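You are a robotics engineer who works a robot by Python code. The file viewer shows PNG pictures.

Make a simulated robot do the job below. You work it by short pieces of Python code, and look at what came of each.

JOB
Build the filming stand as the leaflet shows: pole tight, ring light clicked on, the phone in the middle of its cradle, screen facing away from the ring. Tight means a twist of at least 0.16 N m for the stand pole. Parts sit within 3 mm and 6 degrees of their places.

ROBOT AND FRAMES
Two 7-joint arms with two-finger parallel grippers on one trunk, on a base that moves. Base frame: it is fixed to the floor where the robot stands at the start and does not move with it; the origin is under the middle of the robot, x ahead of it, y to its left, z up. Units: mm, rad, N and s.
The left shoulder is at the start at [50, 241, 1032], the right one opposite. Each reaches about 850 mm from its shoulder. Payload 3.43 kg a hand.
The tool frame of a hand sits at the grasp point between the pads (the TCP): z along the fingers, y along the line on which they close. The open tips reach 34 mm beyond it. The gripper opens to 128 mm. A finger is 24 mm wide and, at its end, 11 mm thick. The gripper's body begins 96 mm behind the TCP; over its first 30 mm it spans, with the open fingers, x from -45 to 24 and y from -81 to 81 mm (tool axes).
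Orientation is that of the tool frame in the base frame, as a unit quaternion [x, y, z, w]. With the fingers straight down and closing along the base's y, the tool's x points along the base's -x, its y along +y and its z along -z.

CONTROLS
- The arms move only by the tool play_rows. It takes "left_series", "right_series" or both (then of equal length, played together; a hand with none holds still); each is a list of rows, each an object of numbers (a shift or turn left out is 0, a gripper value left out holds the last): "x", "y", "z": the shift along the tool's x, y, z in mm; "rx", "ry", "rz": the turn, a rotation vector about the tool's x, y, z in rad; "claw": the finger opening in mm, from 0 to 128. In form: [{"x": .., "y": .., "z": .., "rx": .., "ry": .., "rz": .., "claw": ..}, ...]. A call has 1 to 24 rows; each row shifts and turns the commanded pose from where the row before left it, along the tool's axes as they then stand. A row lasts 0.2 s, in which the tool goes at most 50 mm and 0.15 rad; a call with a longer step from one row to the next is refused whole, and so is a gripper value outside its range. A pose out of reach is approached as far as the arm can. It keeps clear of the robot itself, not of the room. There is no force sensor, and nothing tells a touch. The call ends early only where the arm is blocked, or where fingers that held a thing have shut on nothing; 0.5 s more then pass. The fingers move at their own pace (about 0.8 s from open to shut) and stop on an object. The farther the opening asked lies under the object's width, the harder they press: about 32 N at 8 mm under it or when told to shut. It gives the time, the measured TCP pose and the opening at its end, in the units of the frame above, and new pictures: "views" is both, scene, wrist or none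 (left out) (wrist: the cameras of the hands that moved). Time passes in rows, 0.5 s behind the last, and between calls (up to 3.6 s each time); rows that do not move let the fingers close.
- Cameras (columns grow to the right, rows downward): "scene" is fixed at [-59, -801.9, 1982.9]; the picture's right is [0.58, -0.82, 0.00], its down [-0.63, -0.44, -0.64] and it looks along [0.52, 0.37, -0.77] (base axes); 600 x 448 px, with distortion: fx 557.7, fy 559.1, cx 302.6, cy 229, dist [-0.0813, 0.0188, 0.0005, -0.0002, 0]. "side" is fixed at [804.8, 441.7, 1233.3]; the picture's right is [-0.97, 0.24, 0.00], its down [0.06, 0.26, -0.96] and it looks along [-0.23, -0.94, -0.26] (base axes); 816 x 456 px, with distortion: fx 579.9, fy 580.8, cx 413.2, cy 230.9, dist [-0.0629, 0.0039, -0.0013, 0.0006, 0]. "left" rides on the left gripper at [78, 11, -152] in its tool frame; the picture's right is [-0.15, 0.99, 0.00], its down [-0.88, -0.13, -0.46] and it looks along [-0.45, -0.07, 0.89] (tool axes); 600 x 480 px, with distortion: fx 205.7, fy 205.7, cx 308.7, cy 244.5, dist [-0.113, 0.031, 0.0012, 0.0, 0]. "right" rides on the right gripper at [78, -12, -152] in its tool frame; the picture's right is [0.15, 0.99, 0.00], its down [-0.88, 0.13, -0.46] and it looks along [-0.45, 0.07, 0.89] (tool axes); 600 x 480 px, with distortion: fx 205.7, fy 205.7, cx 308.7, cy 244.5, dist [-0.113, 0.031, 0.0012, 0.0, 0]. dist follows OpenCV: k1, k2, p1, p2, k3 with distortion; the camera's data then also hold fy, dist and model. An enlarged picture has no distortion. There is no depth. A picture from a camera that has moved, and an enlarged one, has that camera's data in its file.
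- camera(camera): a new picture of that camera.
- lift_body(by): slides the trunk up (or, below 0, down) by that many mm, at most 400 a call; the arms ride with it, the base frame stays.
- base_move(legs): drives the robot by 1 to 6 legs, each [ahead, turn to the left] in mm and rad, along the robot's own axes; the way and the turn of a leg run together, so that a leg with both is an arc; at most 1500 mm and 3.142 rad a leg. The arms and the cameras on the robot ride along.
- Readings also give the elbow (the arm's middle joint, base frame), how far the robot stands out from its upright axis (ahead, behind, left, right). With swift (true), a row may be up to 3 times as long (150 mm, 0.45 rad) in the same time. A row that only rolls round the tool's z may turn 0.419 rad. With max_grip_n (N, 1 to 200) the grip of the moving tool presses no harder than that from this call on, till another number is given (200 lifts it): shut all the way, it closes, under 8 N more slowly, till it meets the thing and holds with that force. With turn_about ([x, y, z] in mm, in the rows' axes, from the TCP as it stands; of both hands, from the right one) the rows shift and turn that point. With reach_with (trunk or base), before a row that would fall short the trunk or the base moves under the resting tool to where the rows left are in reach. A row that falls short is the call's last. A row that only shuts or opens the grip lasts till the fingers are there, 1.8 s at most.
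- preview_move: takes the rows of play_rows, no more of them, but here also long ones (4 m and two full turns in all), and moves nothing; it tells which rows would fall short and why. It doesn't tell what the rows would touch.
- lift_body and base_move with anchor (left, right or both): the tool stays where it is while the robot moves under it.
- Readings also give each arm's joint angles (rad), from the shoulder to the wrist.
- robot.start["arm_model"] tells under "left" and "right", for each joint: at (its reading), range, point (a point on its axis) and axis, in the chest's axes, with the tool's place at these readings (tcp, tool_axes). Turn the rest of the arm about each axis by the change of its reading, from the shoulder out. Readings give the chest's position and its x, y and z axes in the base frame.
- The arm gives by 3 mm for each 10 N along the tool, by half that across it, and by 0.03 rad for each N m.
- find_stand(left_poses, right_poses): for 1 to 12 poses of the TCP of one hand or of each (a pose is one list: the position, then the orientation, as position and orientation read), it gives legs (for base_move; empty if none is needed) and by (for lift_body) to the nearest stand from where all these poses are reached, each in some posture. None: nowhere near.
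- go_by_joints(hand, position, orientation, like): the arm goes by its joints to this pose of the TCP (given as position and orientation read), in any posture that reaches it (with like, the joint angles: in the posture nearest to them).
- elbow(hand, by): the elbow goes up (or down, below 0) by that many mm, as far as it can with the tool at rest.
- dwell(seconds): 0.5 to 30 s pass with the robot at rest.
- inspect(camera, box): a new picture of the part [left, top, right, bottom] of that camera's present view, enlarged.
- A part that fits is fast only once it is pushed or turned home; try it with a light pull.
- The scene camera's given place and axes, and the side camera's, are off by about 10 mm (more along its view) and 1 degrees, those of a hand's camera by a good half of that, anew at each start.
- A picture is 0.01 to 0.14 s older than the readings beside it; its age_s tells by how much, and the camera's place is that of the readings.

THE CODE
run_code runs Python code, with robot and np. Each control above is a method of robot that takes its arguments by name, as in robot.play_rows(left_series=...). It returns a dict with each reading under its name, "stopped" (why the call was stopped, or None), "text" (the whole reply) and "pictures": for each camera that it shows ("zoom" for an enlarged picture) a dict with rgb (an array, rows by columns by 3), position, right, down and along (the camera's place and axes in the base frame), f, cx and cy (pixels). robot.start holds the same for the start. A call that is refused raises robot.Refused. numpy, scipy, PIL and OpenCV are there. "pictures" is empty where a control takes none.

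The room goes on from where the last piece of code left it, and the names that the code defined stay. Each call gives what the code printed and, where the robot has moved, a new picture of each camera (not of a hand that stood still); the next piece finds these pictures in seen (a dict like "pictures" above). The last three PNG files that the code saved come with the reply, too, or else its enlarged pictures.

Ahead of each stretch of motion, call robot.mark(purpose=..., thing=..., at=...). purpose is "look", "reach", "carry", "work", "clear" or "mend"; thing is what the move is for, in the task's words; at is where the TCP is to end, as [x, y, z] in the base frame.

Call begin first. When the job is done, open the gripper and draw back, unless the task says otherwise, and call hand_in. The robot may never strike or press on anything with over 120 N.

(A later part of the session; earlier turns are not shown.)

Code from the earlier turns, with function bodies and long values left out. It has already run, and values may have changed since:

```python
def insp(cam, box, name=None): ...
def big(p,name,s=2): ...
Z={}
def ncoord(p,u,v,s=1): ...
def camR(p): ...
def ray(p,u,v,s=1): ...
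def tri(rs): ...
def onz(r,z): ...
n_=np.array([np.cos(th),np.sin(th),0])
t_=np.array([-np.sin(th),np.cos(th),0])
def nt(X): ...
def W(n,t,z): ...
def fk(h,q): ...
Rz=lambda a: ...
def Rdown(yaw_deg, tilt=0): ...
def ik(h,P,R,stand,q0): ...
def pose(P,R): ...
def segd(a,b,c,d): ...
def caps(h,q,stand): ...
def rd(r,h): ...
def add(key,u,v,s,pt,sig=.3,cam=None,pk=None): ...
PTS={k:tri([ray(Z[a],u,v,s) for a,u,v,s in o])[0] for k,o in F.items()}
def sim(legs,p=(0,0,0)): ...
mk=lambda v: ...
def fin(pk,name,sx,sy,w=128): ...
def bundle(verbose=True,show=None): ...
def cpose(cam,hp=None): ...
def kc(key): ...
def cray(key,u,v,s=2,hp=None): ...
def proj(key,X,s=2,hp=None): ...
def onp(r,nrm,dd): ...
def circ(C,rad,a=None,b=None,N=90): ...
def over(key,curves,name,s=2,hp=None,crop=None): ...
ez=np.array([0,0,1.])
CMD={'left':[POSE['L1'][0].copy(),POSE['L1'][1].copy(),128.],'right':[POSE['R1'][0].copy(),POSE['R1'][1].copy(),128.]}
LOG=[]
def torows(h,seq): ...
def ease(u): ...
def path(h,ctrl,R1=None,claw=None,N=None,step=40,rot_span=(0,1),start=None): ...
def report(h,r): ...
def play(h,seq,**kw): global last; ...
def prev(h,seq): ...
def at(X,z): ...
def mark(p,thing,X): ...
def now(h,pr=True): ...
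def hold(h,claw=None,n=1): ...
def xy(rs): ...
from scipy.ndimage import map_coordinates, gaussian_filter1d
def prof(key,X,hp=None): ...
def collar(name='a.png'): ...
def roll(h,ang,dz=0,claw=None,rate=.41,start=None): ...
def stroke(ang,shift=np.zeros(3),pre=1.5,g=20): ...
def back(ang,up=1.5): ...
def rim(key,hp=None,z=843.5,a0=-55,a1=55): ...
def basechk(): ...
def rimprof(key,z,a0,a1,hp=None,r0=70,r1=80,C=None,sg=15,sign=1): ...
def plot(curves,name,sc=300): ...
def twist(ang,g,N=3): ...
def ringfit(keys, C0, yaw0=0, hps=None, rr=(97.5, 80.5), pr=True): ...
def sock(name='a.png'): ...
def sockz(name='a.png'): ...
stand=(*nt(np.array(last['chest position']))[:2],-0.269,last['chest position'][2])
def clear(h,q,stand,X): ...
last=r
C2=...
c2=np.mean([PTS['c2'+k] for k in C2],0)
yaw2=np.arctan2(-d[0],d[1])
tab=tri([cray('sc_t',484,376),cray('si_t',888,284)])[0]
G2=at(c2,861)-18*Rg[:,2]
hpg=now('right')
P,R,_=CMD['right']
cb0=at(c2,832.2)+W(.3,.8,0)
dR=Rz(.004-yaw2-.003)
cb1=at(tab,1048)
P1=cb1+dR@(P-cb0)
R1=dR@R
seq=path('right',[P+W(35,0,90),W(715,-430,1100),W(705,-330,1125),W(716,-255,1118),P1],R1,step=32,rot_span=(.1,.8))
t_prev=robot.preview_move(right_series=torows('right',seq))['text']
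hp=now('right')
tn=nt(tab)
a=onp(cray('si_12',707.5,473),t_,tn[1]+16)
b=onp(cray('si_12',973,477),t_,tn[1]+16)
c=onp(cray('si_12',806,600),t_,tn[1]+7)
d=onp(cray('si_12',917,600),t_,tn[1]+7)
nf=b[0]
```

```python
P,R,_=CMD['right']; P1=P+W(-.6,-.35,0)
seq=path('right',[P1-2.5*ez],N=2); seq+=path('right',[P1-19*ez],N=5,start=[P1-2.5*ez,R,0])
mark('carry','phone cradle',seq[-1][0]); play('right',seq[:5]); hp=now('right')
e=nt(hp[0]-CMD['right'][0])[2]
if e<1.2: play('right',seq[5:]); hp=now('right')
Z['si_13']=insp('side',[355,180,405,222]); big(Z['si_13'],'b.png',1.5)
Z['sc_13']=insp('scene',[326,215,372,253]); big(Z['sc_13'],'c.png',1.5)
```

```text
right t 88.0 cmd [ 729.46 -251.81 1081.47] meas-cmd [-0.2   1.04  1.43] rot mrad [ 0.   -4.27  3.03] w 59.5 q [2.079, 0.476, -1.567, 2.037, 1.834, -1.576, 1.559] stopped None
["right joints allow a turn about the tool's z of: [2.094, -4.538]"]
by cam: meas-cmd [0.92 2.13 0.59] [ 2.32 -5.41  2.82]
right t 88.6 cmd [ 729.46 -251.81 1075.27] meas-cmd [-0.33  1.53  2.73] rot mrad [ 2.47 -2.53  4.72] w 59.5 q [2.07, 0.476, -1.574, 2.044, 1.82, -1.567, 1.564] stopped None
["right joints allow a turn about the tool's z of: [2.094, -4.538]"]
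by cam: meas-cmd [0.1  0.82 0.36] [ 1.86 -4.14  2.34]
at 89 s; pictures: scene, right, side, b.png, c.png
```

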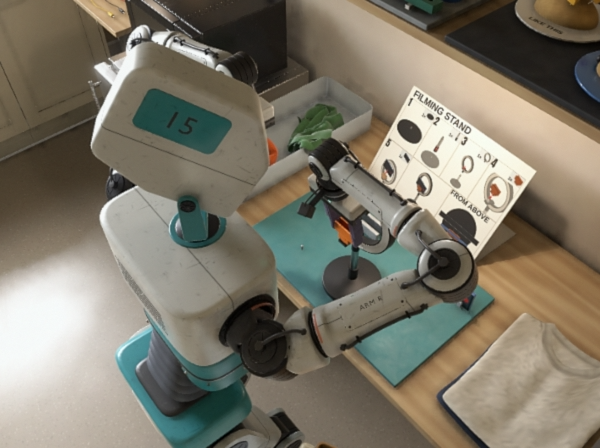

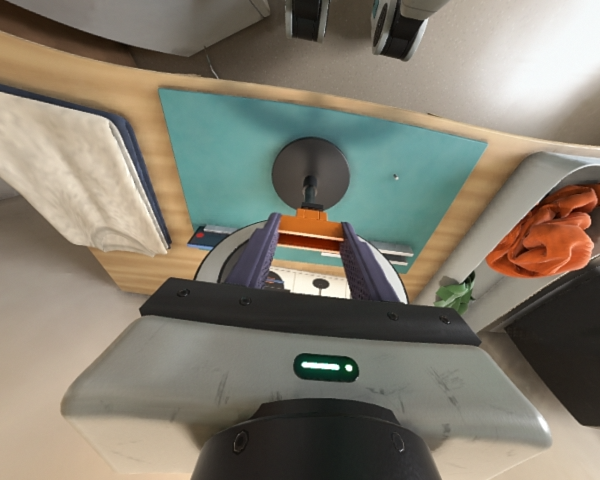

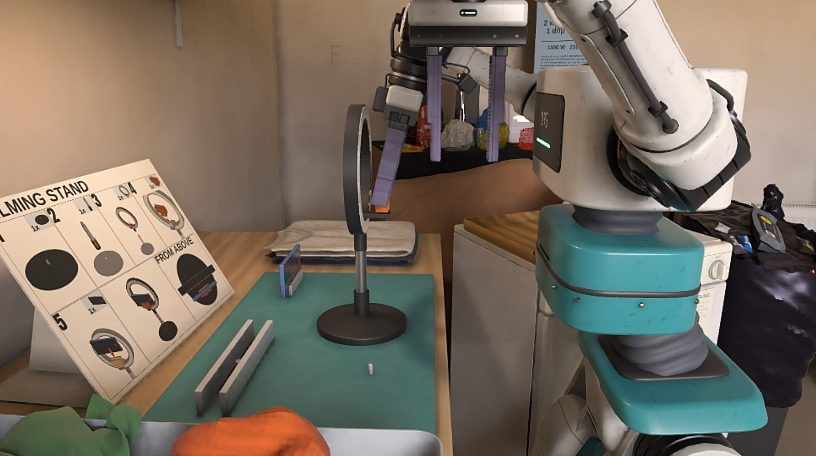

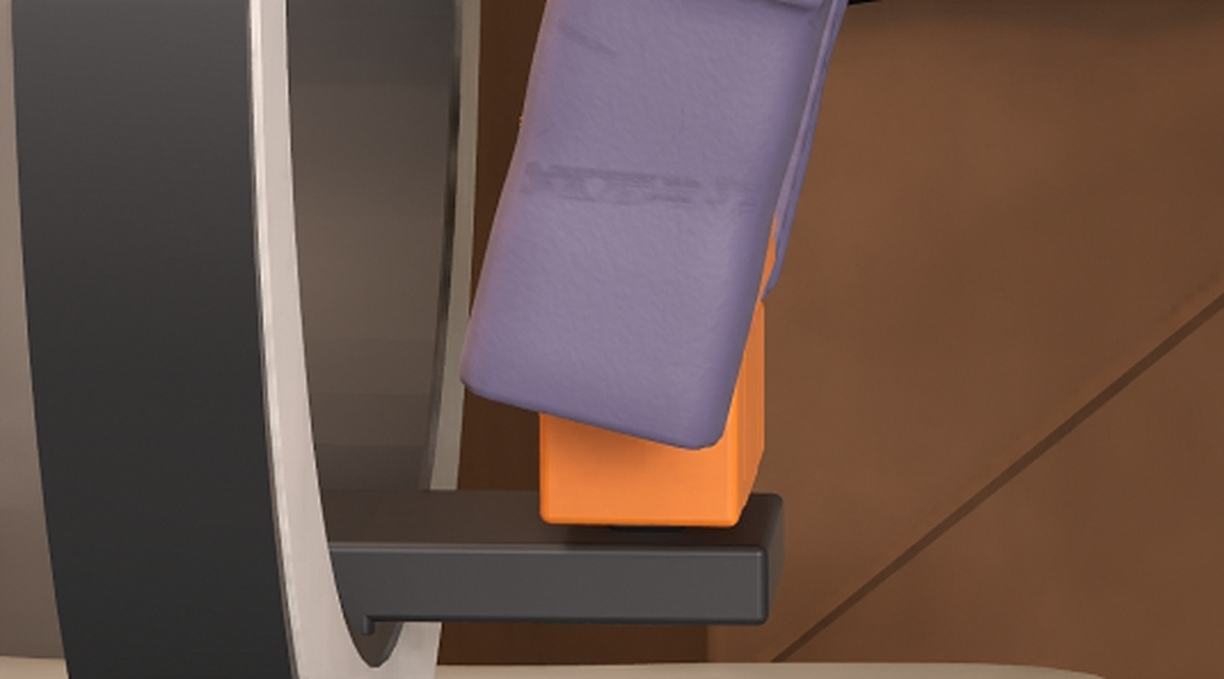

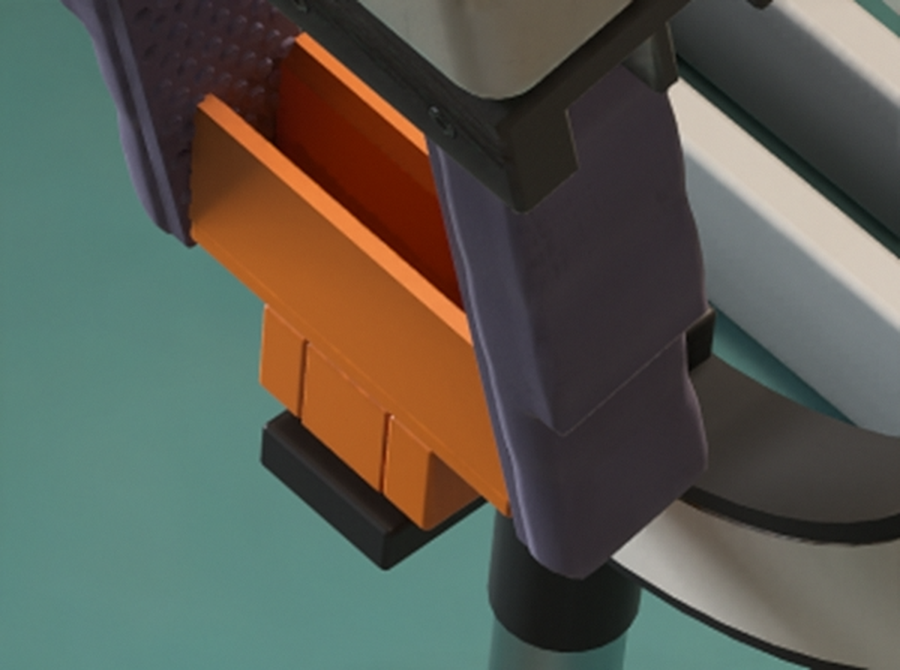

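```python
P=CMD['right'][0]+W(.5,0,-7.5)
mark('work','phone cradle',P); play('right',path('right',[P],N=4)); hp=now('right')
Z['si_14']=insp('side',[355,180,405,222]); big(Z['si_14'],'b.png',1.5)
Z['sc_14']=insp('scene',[326,215,372,253]); big(Z['sc_14'],'c.png',1.5)
```

```text
right t 89.6 cmd [ 729.96 -251.81 1067.77] meas-cmd [-0.81  1.43  6.53] rot mrad [ 0.02 -6.45  5.29] w 59.5 q [2.065, 0.476, -1.578, 2.051, 1.812, -1.564, 1.571] stopped None
["right joints allow a turn about the tool's z of: [2.094, -4.538]"]
by cam: meas-cmd [1.02 1.29 6.7 ] [ 0.95 -7.05  2.99]
at 90 s; pictures: scene, side, b.png, c.png
```

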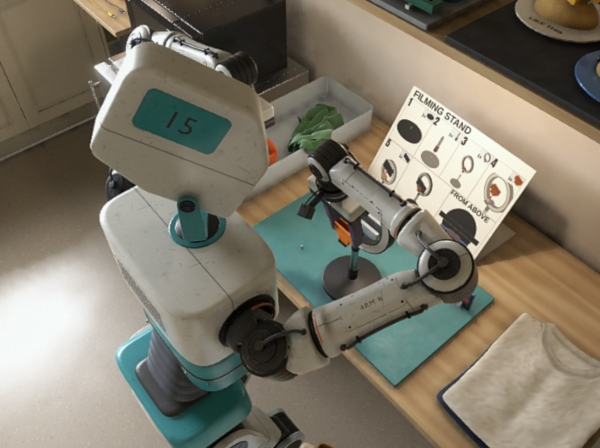

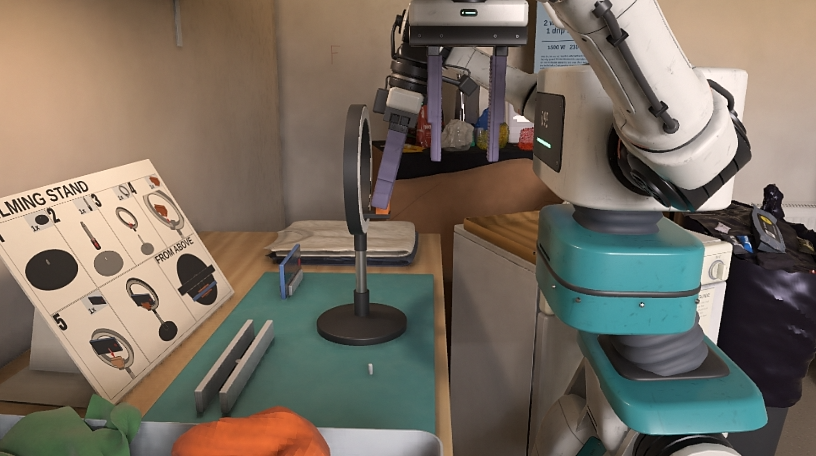

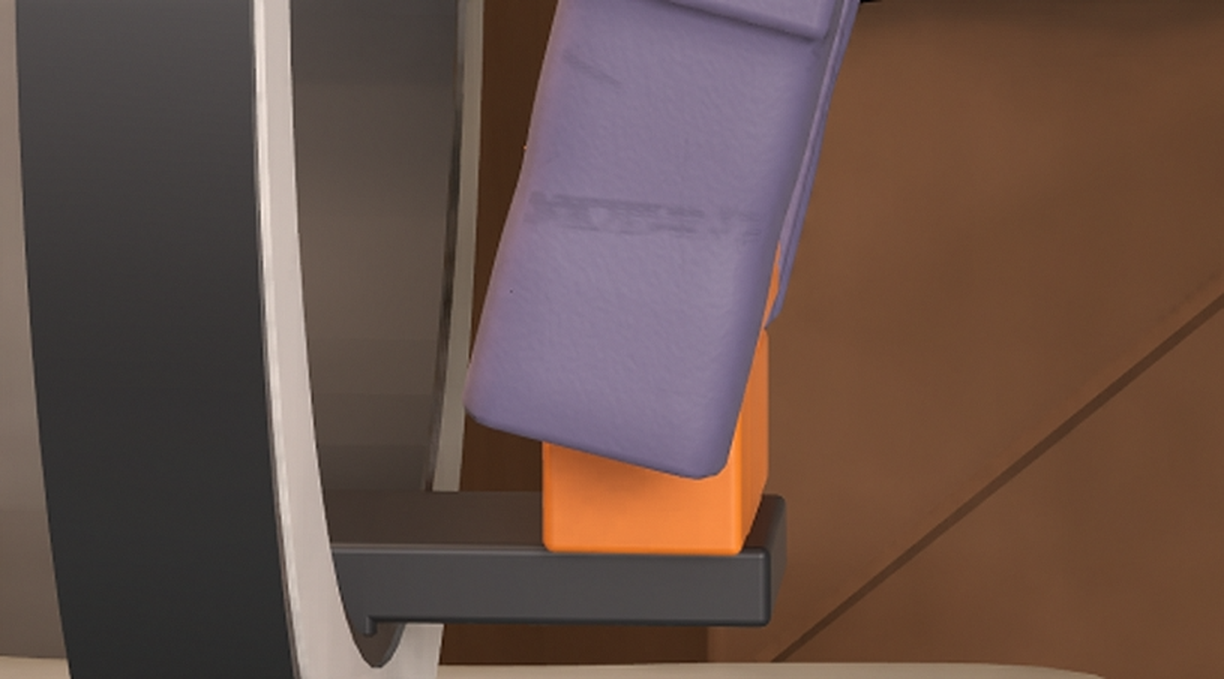

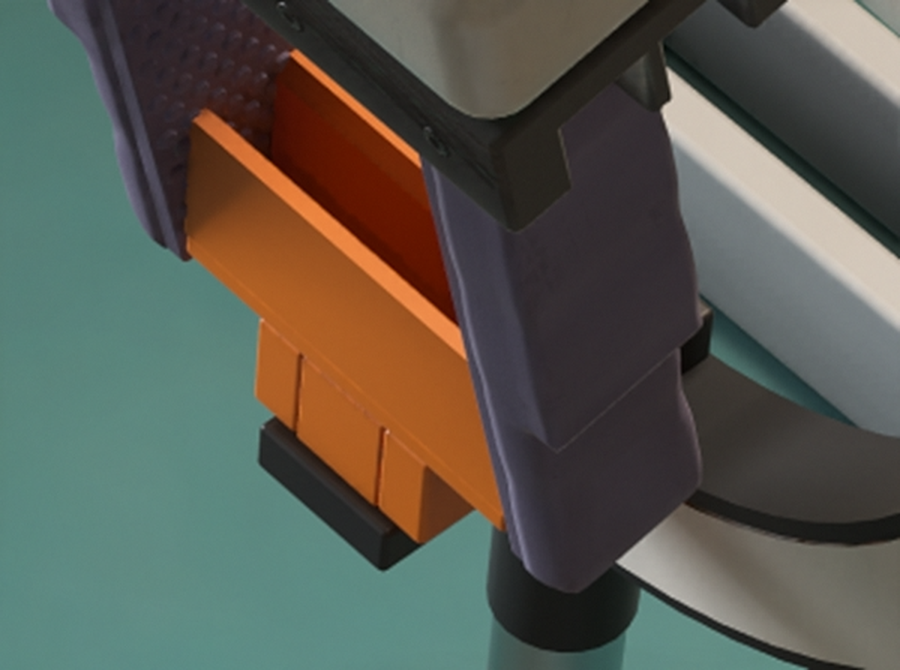

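```python
P=at(CMD['right'][0]+W(-.3,0,0),1075.7)
mark('work','phone cradle',P); play('right',path('right',[P],N=3)); hp=now('right')
Z['si_15']=insp('side',[355,180,405,222]); big(Z['si_15'],'a.png',1.5)
Z['si_ph']=insp('side',[268,238,315,303]); big(Z['si_ph'],'b.png')
```

```text
right t 90.6 cmd [ 729.66 -251.81 1075.7 ] meas-cmd [0.59 1.21 1.9 ] rot mrad [ 1.97 -4.53  2.79] w 59.5 q [2.068, 0.478, -1.571, 2.042, 1.822, -1.571, 1.562] stopped None
["right joints allow a turn about the tool's z of: [2.094, -4.538]"]
by cam: meas-cmd [1.7  0.86 2.28] [ 2.38 -4.7   2.75]
at 91 s; pictures: scene, right, side, a.png, b.png
```

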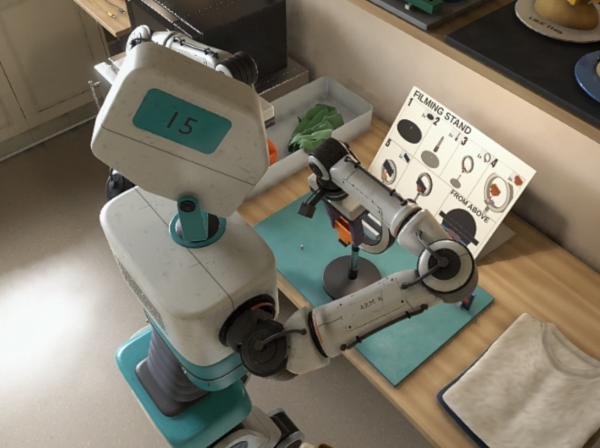

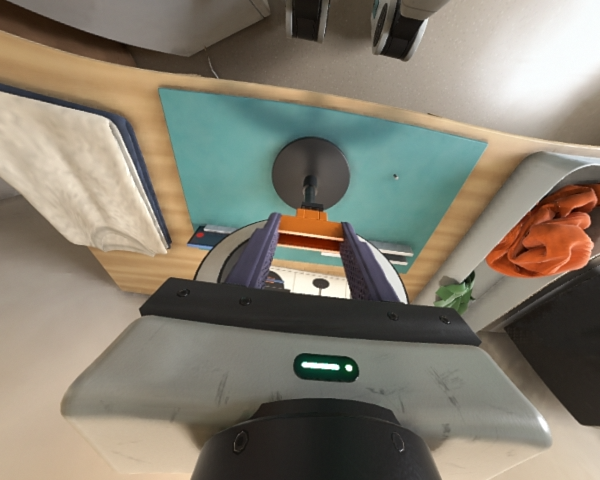

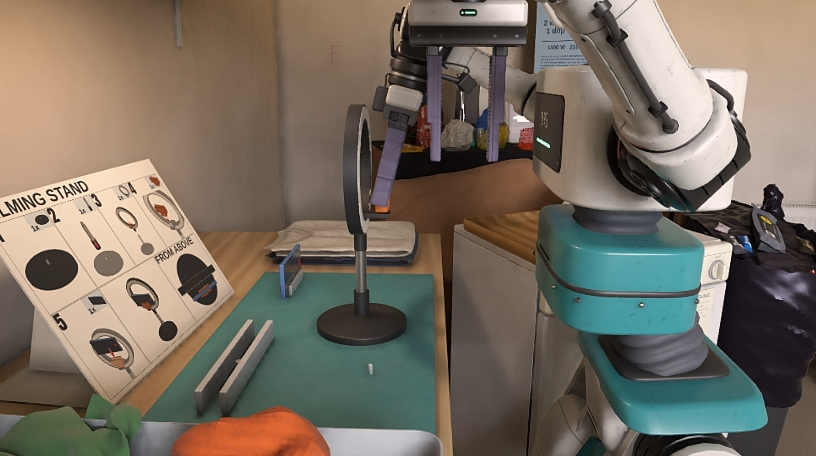

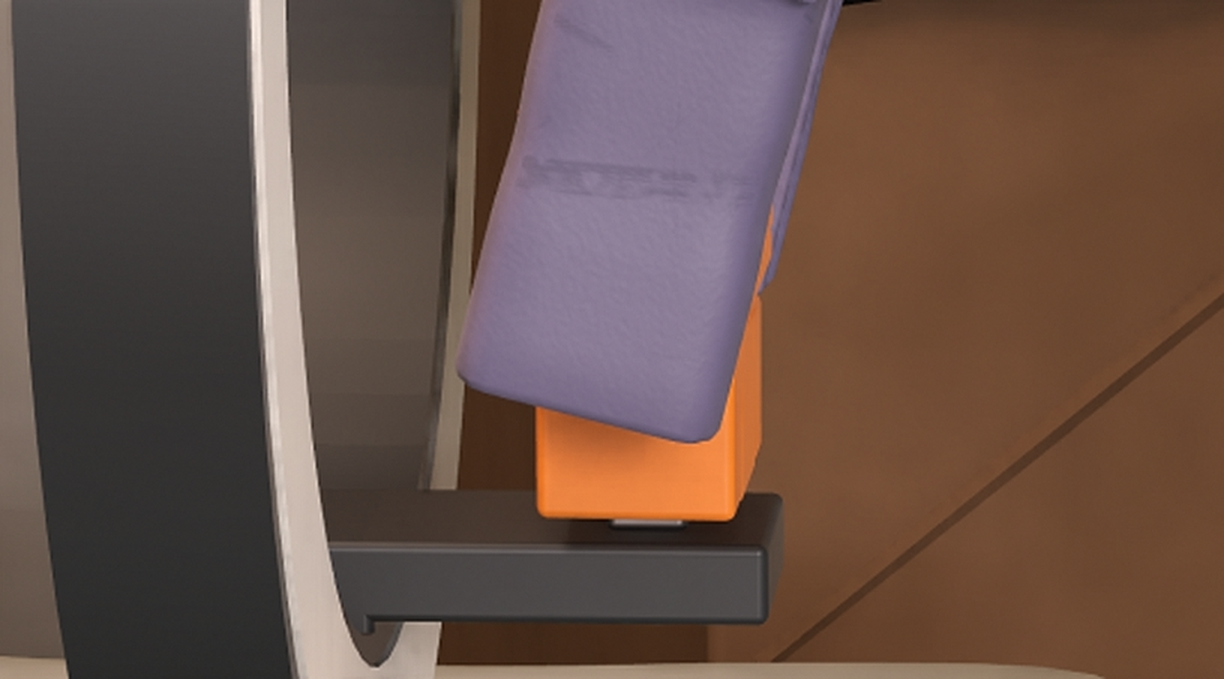

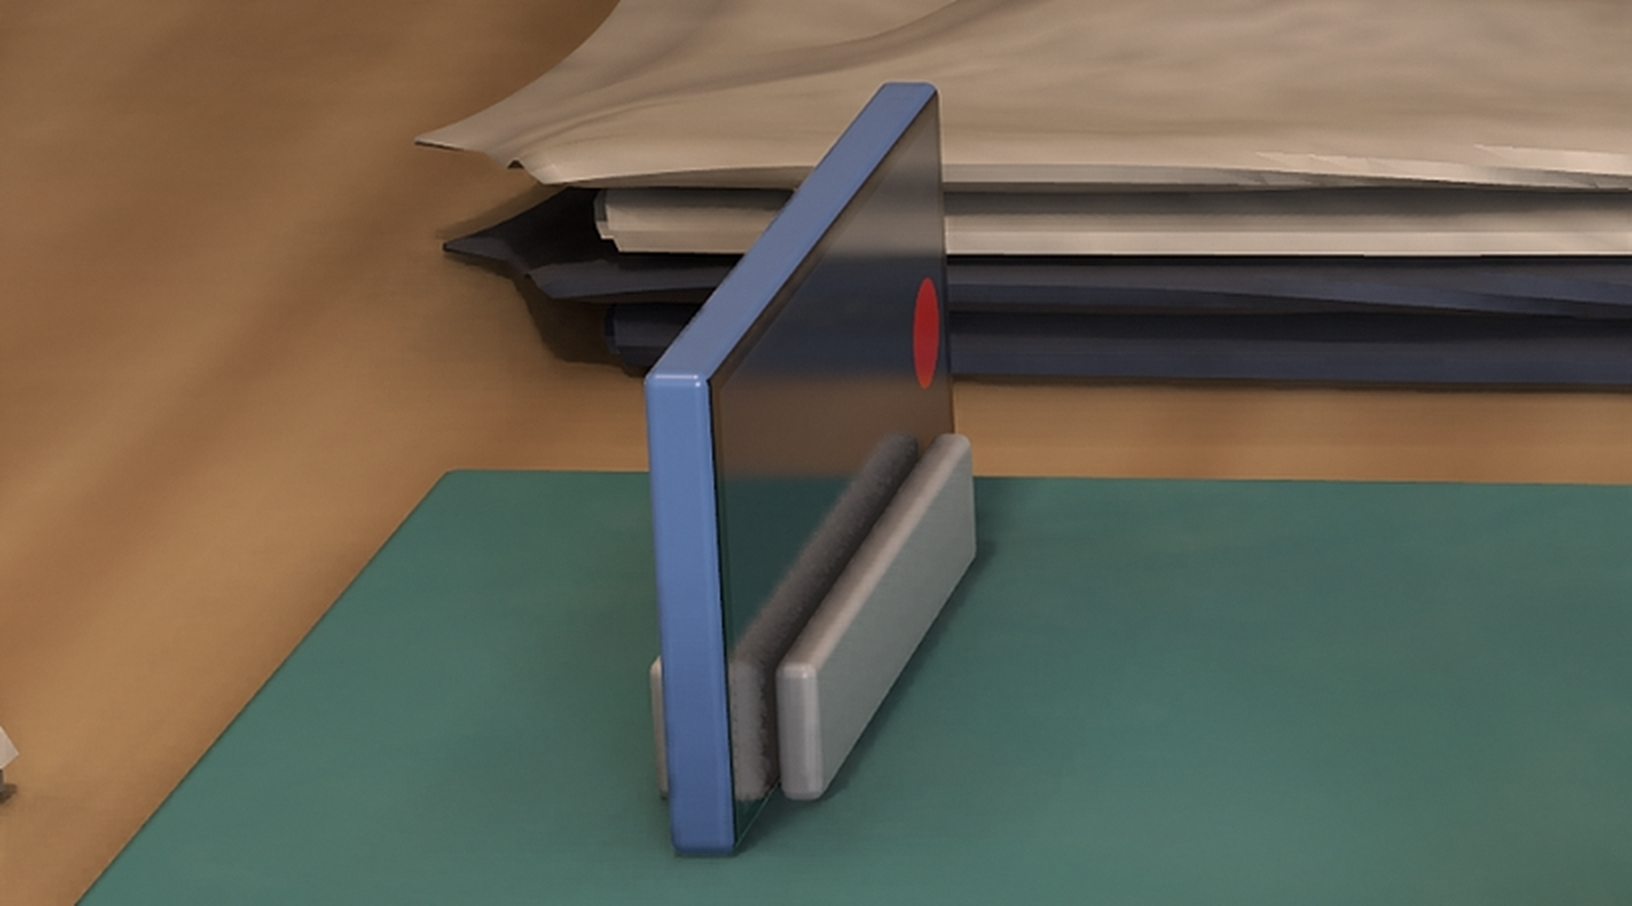

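```python
P=at(CMD['right'][0]+W(-.3,0,0),1092)
mark('mend','phone cradle',P); play('right',path('right',[P],N=3)); hp=now('right')
Z['r7']=insp('right',[255,170,365,265]); big(Z['r7'],'a.png')
Z['si_12']=insp('side',[355,180,405,222]); big(Z['si_12'],'b.png')
```

```text
right t 91.7 cmd [ 729.36 -251.81 1092.  ] meas-cmd [-0.1   2.18  1.2 ] rot mrad [ 2.24 -4.74  5.02] w 59.5 q [2.091, 0.475, -1.545, 2.014, 1.854, -1.6, 1.545] stopped None
["right joints allow a turn about the tool's z of: [2.094, -4.538]"]
by cam: meas-cmd [0.81 0.95 2.  ] [ 0.17 -3.8   2.23]
at 92 s; pictures: scene, right, side, a.png, b.png
```

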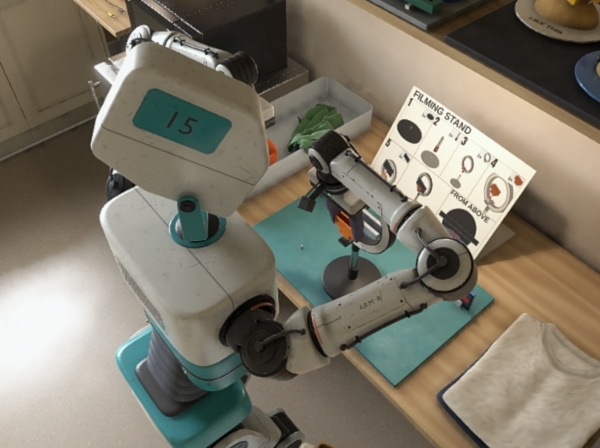

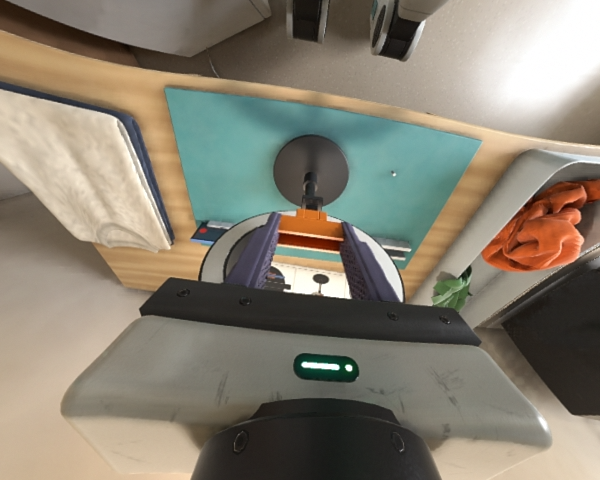

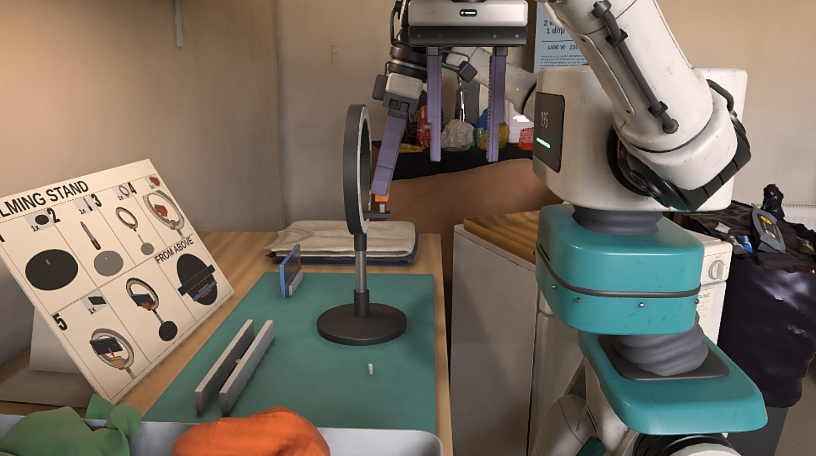

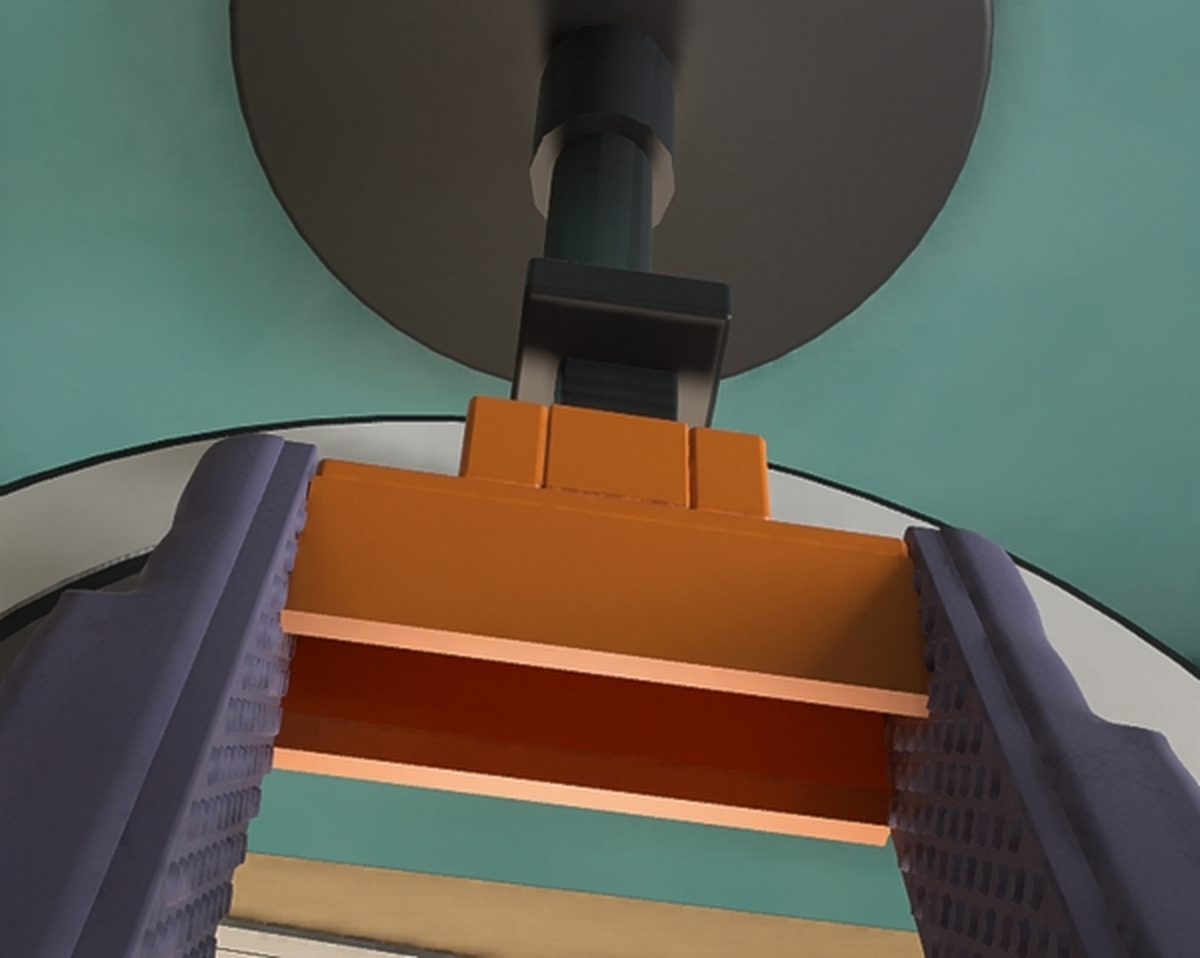

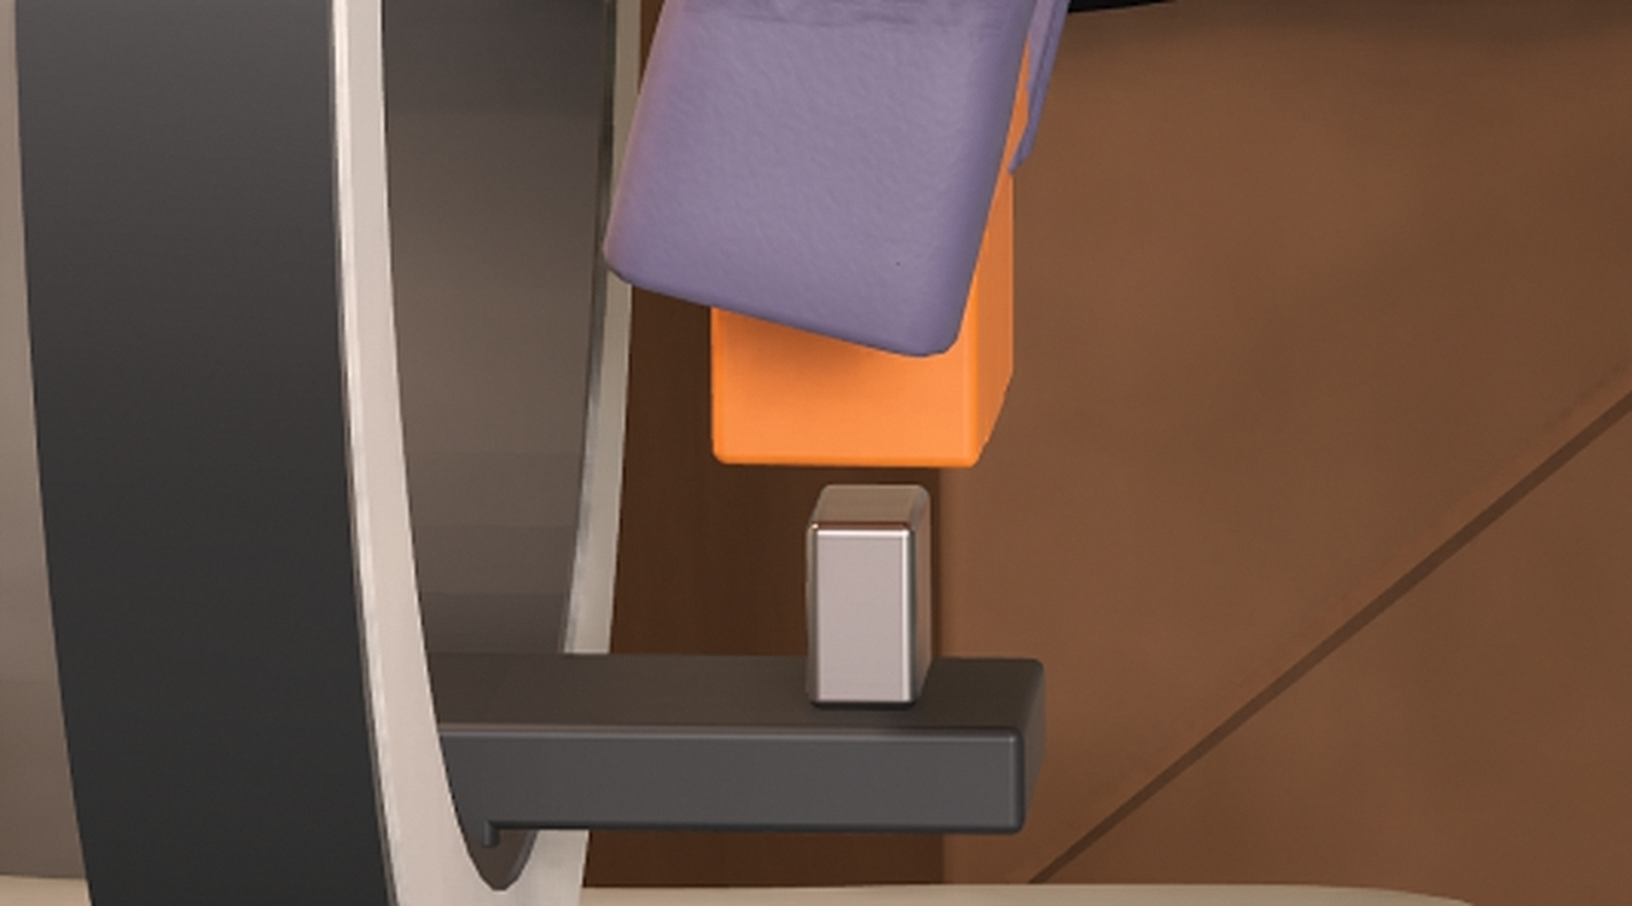

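```python
def footz(name='a.png'):
    Z['si_f']=insp('side',[355,180,405,222]); big(Z['si_f'],name,1.5)
    zs=np.arange(1021,1036,.05); g=np.mean([prof('si_f',W(n,tn[1]+15.7,0)+zs[:,None]*ez) for n in np.linspace(738,742,9)],0); d=gaussian_filter1d(g[:,0]-g[:,2],4,order=1); z=zs[d.argmax()]
    zs=np.arange(1012,1021,.05); g=np.mean([prof('si_f',W(n,tn[1]+12,0)+zs[:,None]*ez) for n in np.linspace(725,728,9)],0); d=gaussian_filter1d(g[:,0]-g[:,2],4,order=1); z2=zs[d.argmin()]
    print('foot z',z.round(2),'bracket underside',z2.round(2),'diff',(z-z2).round(2))
P,R,_=CMD['right']; P1=P+W(-.1,.4,0); P2=at(P1+W(.7,0,0),1064)
seq=path('right',[at(P1,1087),at(P1,1075),P2],N=9)
mark('work','phone cradle',P2); play('right',seq); hp=now('right'); footz()
print([l[2]['chest position'] for l in LOG[-8:]])
```

```text
right t 93.6 cmd [ 729.96 -251.41 1064.  ] meas-cmd [-0.41  0.72  9.4 ] rot mrad [-1.95 -6.19  5.53] w 59.5 q [2.068, 0.48, -1.585, 2.051, 1.812, -1.555, 1.567] stopped None
["right joints allow a turn about the tool's z of: [2.094, -4.538]"]
by cam: meas-cmd [-0.85  0.11 10.01] [ 1.76 -7.43  5.89]
foot z 1026.5 bracket underside 1018.4 diff 8.1
[[292.8, -269.4, 1160.7], [292.7, -269.4, 1160.4], [292.8, -269.4, 1160.4], [292.8, -269.4, 1160.4], [292.3, -269.4, 1160.6], [292.8, -269.4, 1160.4], [292.8, -269.4, 1160.4], [291.6, -268.8, 1161.3]]
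at 94 s; pictures: scene, right, side, a.png
```

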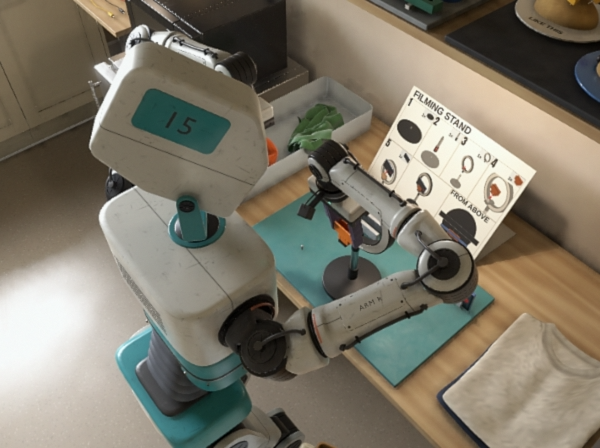

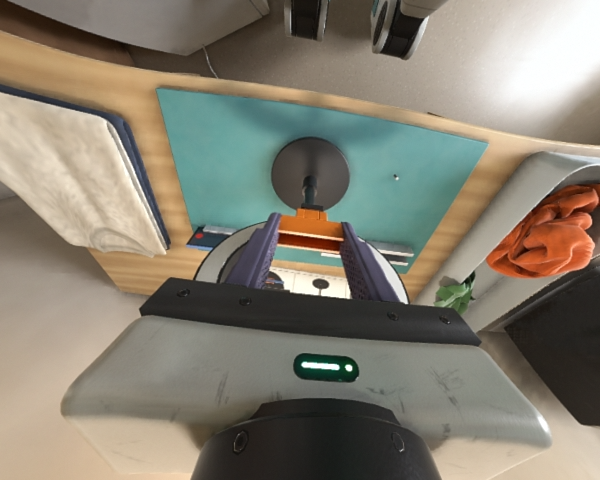

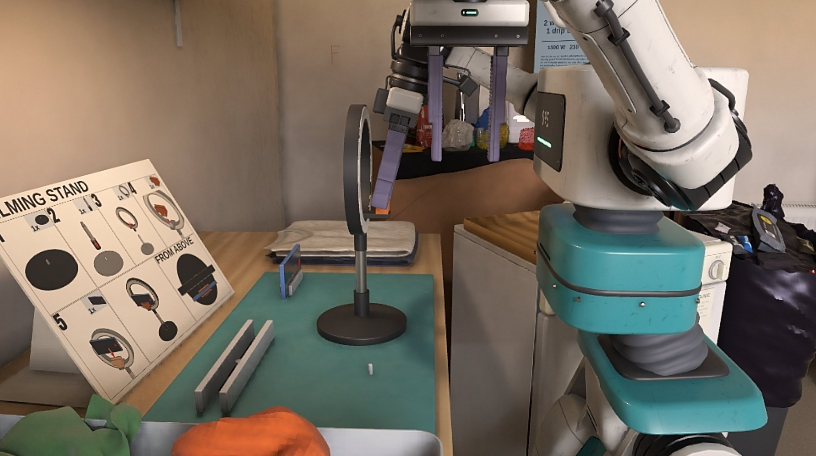

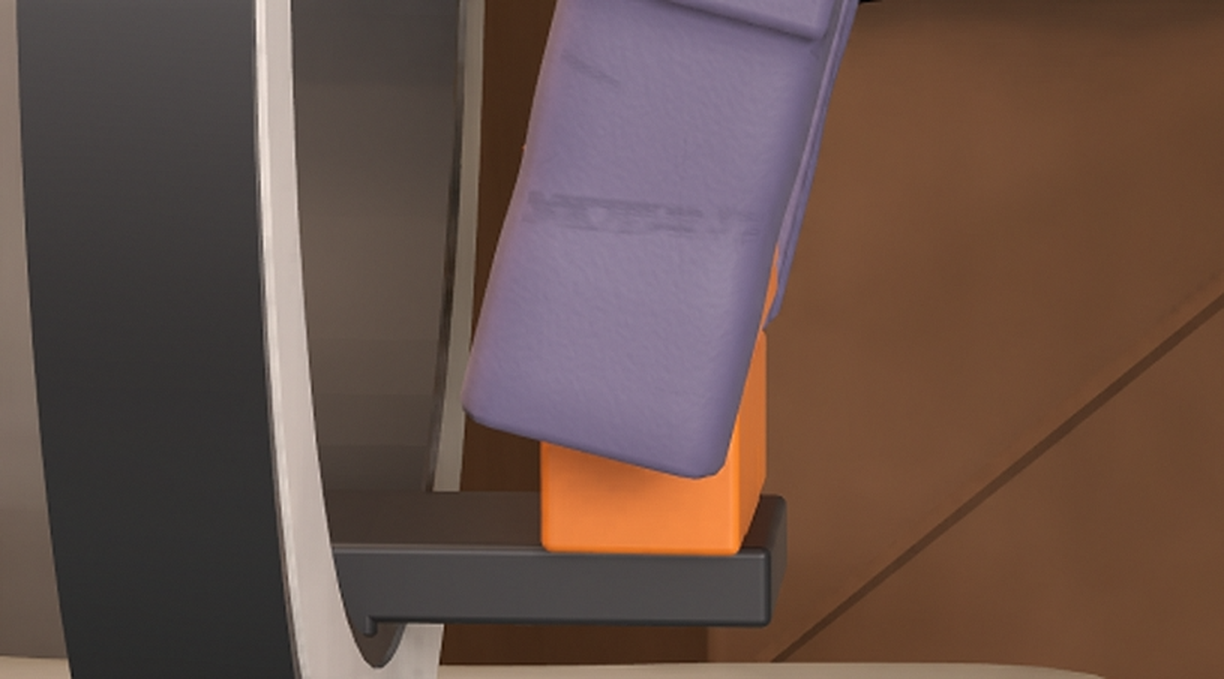

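```python
P=at(CMD['right'][0]+W(-.7,0,0),1073.8)
mark('work','phone cradle',P); play('right',path('right',[P],N=4)); hp=now('right'); footz()
```

```text
right t 94.8 cmd [ 729.26 -251.41 1073.8 ] meas-cmd [0.43 0.97 2.4 ] rot mrad [ 0.28 -4.48  5.26] w 59.5 q [2.072, 0.476, -1.58, 2.046, 1.82, -1.562, 1.566] stopped None
["right joints allow a turn about the tool's z of: [2.094, -4.538]"]
by cam: meas-cmd [0.45 1.61 2.57] [ 1.81 -5.45  2.92]
foot z 1028.05 bracket underside 1018.6 diff 9.45
at 95 s; pictures: scene, side, a.png
```

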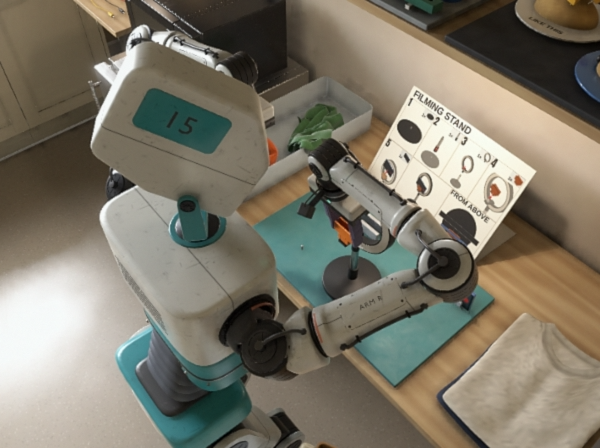

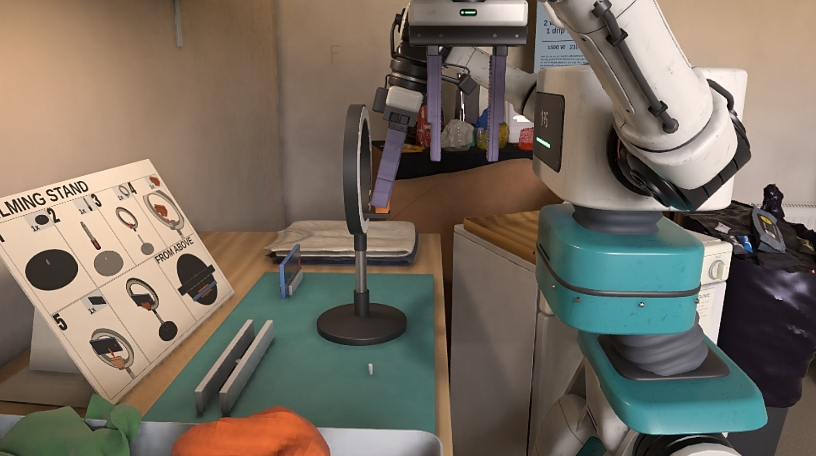

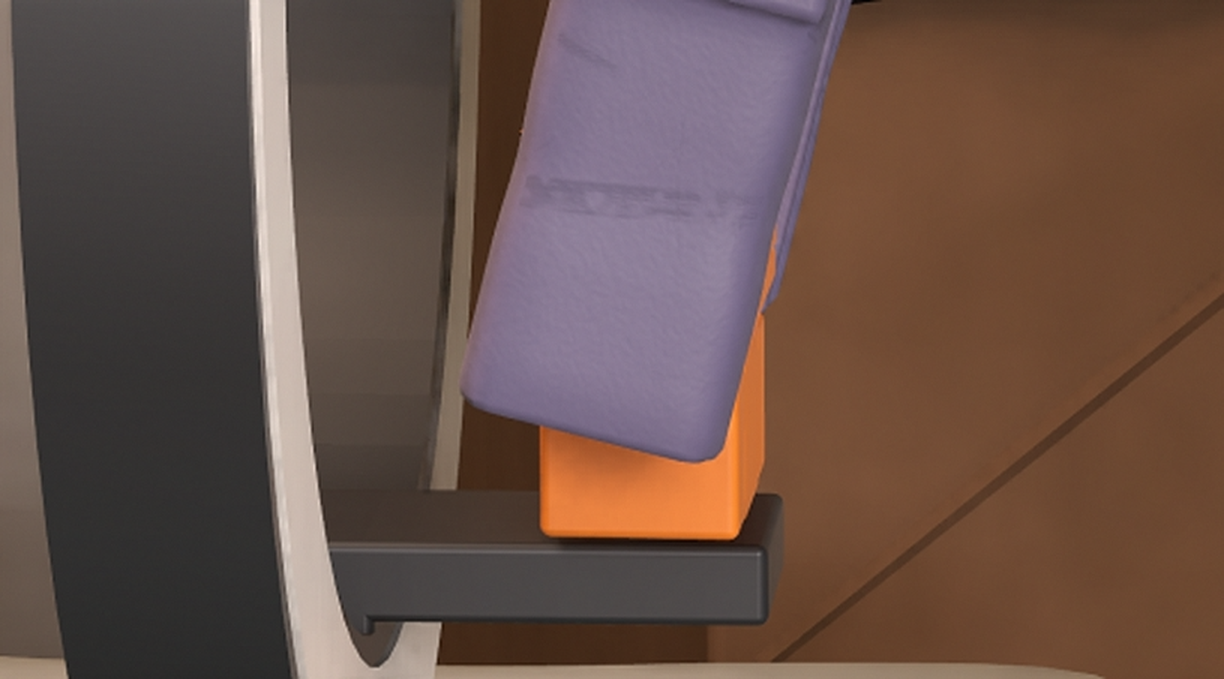

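```python
P,R,_=CMD['right']
seq=path('right',[at(P,1090)],N=3); seq+=path('right',[at(P,1073.2)],N=5,start=[at(P,1090),R,0])
mark('mend','phone cradle',seq[-1][0]); play('right',seq); hp=now('right'); footz()
```

```text
right t 96.9 cmd [ 729.26 -251.41 1073.2 ] meas-cmd [-0.58  0.49  2.6 ] rot mrad [ 0.28 -4.48  5.26] w 59.5 q [2.065, 0.476, -1.576, 2.047, 1.815, -1.566, 1.569] stopped None
["right joints allow a turn about the tool's z of: [2.094, -4.538]"]
by cam: meas-cmd [0.87 1.51 0.62] [ 0.02 -3.91  3.3 ]
foot z 1027.1 bracket underside 1018.6 diff 8.5
at 97 s; pictures: scene, side, a.png
```

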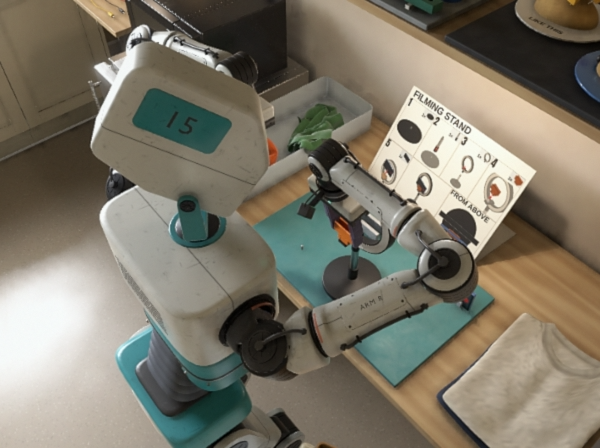

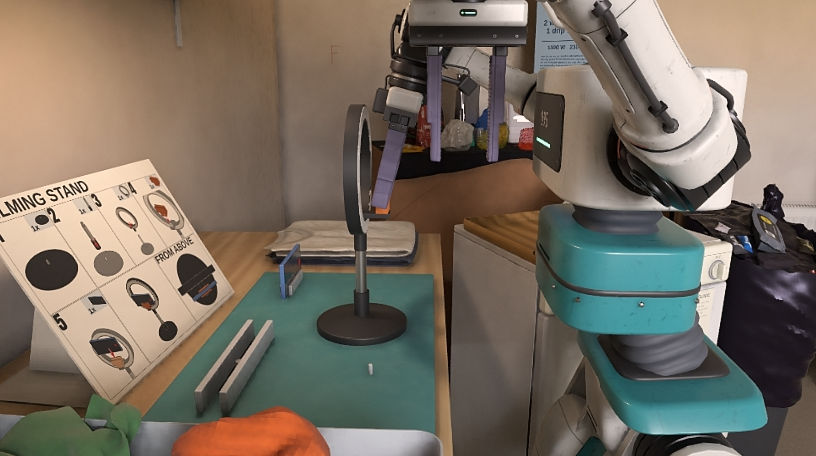

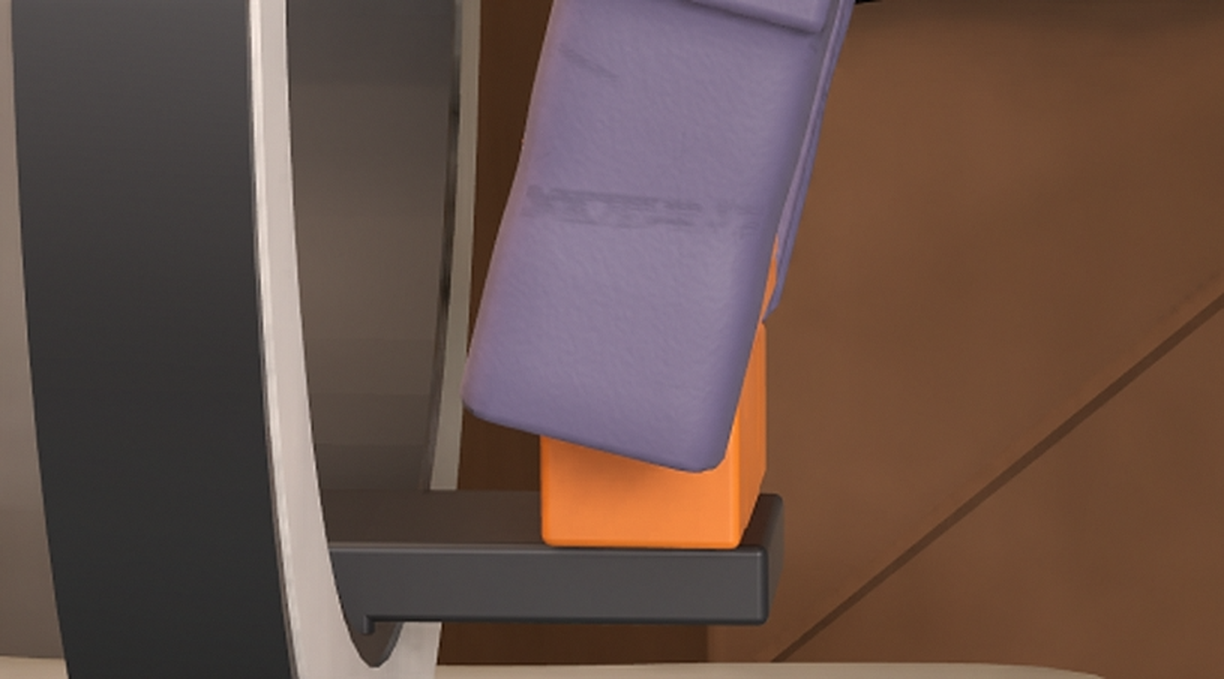

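```python
phc=(PTS['ph_L']+PTS['ph_R'])/2; print(nt(phc))
for nm,u,v,t in[('top back',646,380,-360.5),('top front',709,380,-360.5),('bot back',673,852,-360.5),('bot front',735,852,-360.5)]: print(nm,onp(cray('si_ph',u,v),t_,t))
RC=W(770.3,-250.3,1092)
OBST=np.vstack([circ(RC+n_*a,r_,t_,ez,120) for a in(-10.3,0,10) for r_ in(100,76)]+[np.array([W(734.6+a,-250.6+b,z) for a in(-9.5,9.5) for b in np.linspace(-30,30,7) for z in(1020,1045,1068)])])
def boxd(X,lo,hi): return np.linalg.norm(np.maximum(np.maximum(np.array(lo)-X,X-np.array(hi)),0),axis=1).min()
def hclear(p,R,w,O=None):
    X=((OBST if O is None else O)-p)@R
    return min(boxd(X,[-12,w/2,-96],[12,w/2+17,34]),boxd(X,[-12,-w/2-17,-96],[12,-w/2,34]),boxd(X,[-24,-67,-145],[24,67,-96]),boxd(X,[-45,-22,-135],[0,22,-96]),boxd(X,[-40,-40,-280],[40,40,-140]),boxd(X,[30,-40,-190],[110,20,-125]))
def check(h,seq,w,O=None):
    q=np.array(last[h+'_joint angles'])
    for p,R,c in seq:
        q,e,pts=ik(h,p,R,stand,q); arm=min(min(segd(X,X+1e-3,a,b) for X in OBST[::12])-r for a,b,r in caps(h,q,stand)[1:3])
        print(nt(p),'hand',round(hclear(p,R,w,O),1),'arm',round(arm),'ik',round(e,1),'wrist',nt(pts[5]).round())
Ps=at(CMD['right'][0],1069.5); Rs=CMD['right'][1]; Rp=Rdown(90.3); Gp=at(phc,901.5)
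seqP=path('right',[Ps+W(-45,0,90),W(660,-290,1170),W(690,-500,1130),W(850,-470,1060),at(phc,1030),at(phc,1000),Gp],Rp,step=42,rot_span=(.15,.85),start=[Ps,Rs,80])
check('right',seqP,80); prev('right',seqP)
```

```text
[ 930.89 -429.86  899.49]
top back [ 934.85 -360.5   898.91]
top front [ 926.5  -360.5   899.03]
bot back [ 935.  -360.5  832.6]
bot front [ 926.65 -360.5   832.74]
[ 722.24 -251.9  1083.16] hand 8.7 arm 102 ik 0.0 wrist [ 665. -252. 1312.]
[ 713.25 -254.58 1099.65] hand 6.1 arm 120 ik 0.0 wrist [ 656. -255. 1329.]
[ 703.04 -262.93 1117.38] hand 19.3 arm 140 ik 0.0 wrist [ 646. -263. 1346.]
[ 695.1  -281.4  1131.76] hand 35.7 arm 156 ik 0.0 wrist [ 640. -283. 1361.]
[ 694.18 -307.89 1137.96] hand 39.3 arm 164 ik 0.0 wrist [ 642. -312. 1368.]
[ 700.82 -336.45 1136.88] hand 37.3 arm 164 ik 0.0 wrist [ 652. -343. 1368.]
[ 713.85 -363.91 1130.77] hand 41.5 arm 162 ik 0.0 wrist [ 669. -373. 1362.]
[ 732.26 -388.51 1121.08] hand 31.7 arm 159 ik 0.0 wrist [ 693. -399. 1353.]
[ 755.03 -409.05 1108.77] hand 23.5 arm 157 ik 0.0 wrist [ 721. -421. 1342.]
[ 780.95 -424.75 1094.61] hand 27.5 arm 153 ik 0.0 wrist [ 752. -437. 1329.]
[ 808.66 -435.35 1079.16] hand 42.0 arm 146 ik 0.0 wrist [ 786. -447. 1314.]
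[ 836.78 -441.09 1062.75] hand 55.0 arm 140 ik 0.0 wrist [ 819. -452. 1298.]
[ 863.91 -442.59 1045.37] hand 61.8 arm 136 ik 0.0 wrist [ 851. -451. 1281.]
[ 888.56 -440.78 1026.59] hand 72.4 arm 133 ik 0.0 wrist [ 880. -447. 1262.]
[ 908.79 -437.   1005.57] hand 84.3 arm 126 ik 0.0 wrist [ 904. -441. 1241.]
[ 922.19 -433.18  982.03] hand 93.9 arm 118 ik 0.0 wrist [ 920. -435. 1218.]
[ 928.42 -430.91  957.95] hand 99.0 arm 111 ik 0.0 wrist [ 928. -431. 1194.]
[ 930.42 -430.07  935.85] hand 100.4 arm 107 ik 0.0 wrist [ 930. -430. 1172.]
[ 930.85 -429.87  916.87] hand 102.1 arm 105 ik 0.0 wrist [ 931. -430. 1153.]
[ 930.89 -429.86  901.5 ] hand 104.2 arm 101 ik 0.0 wrist [ 931. -430. 1138.]
every row is in reach
at 97 s; pictures: scene, side
```

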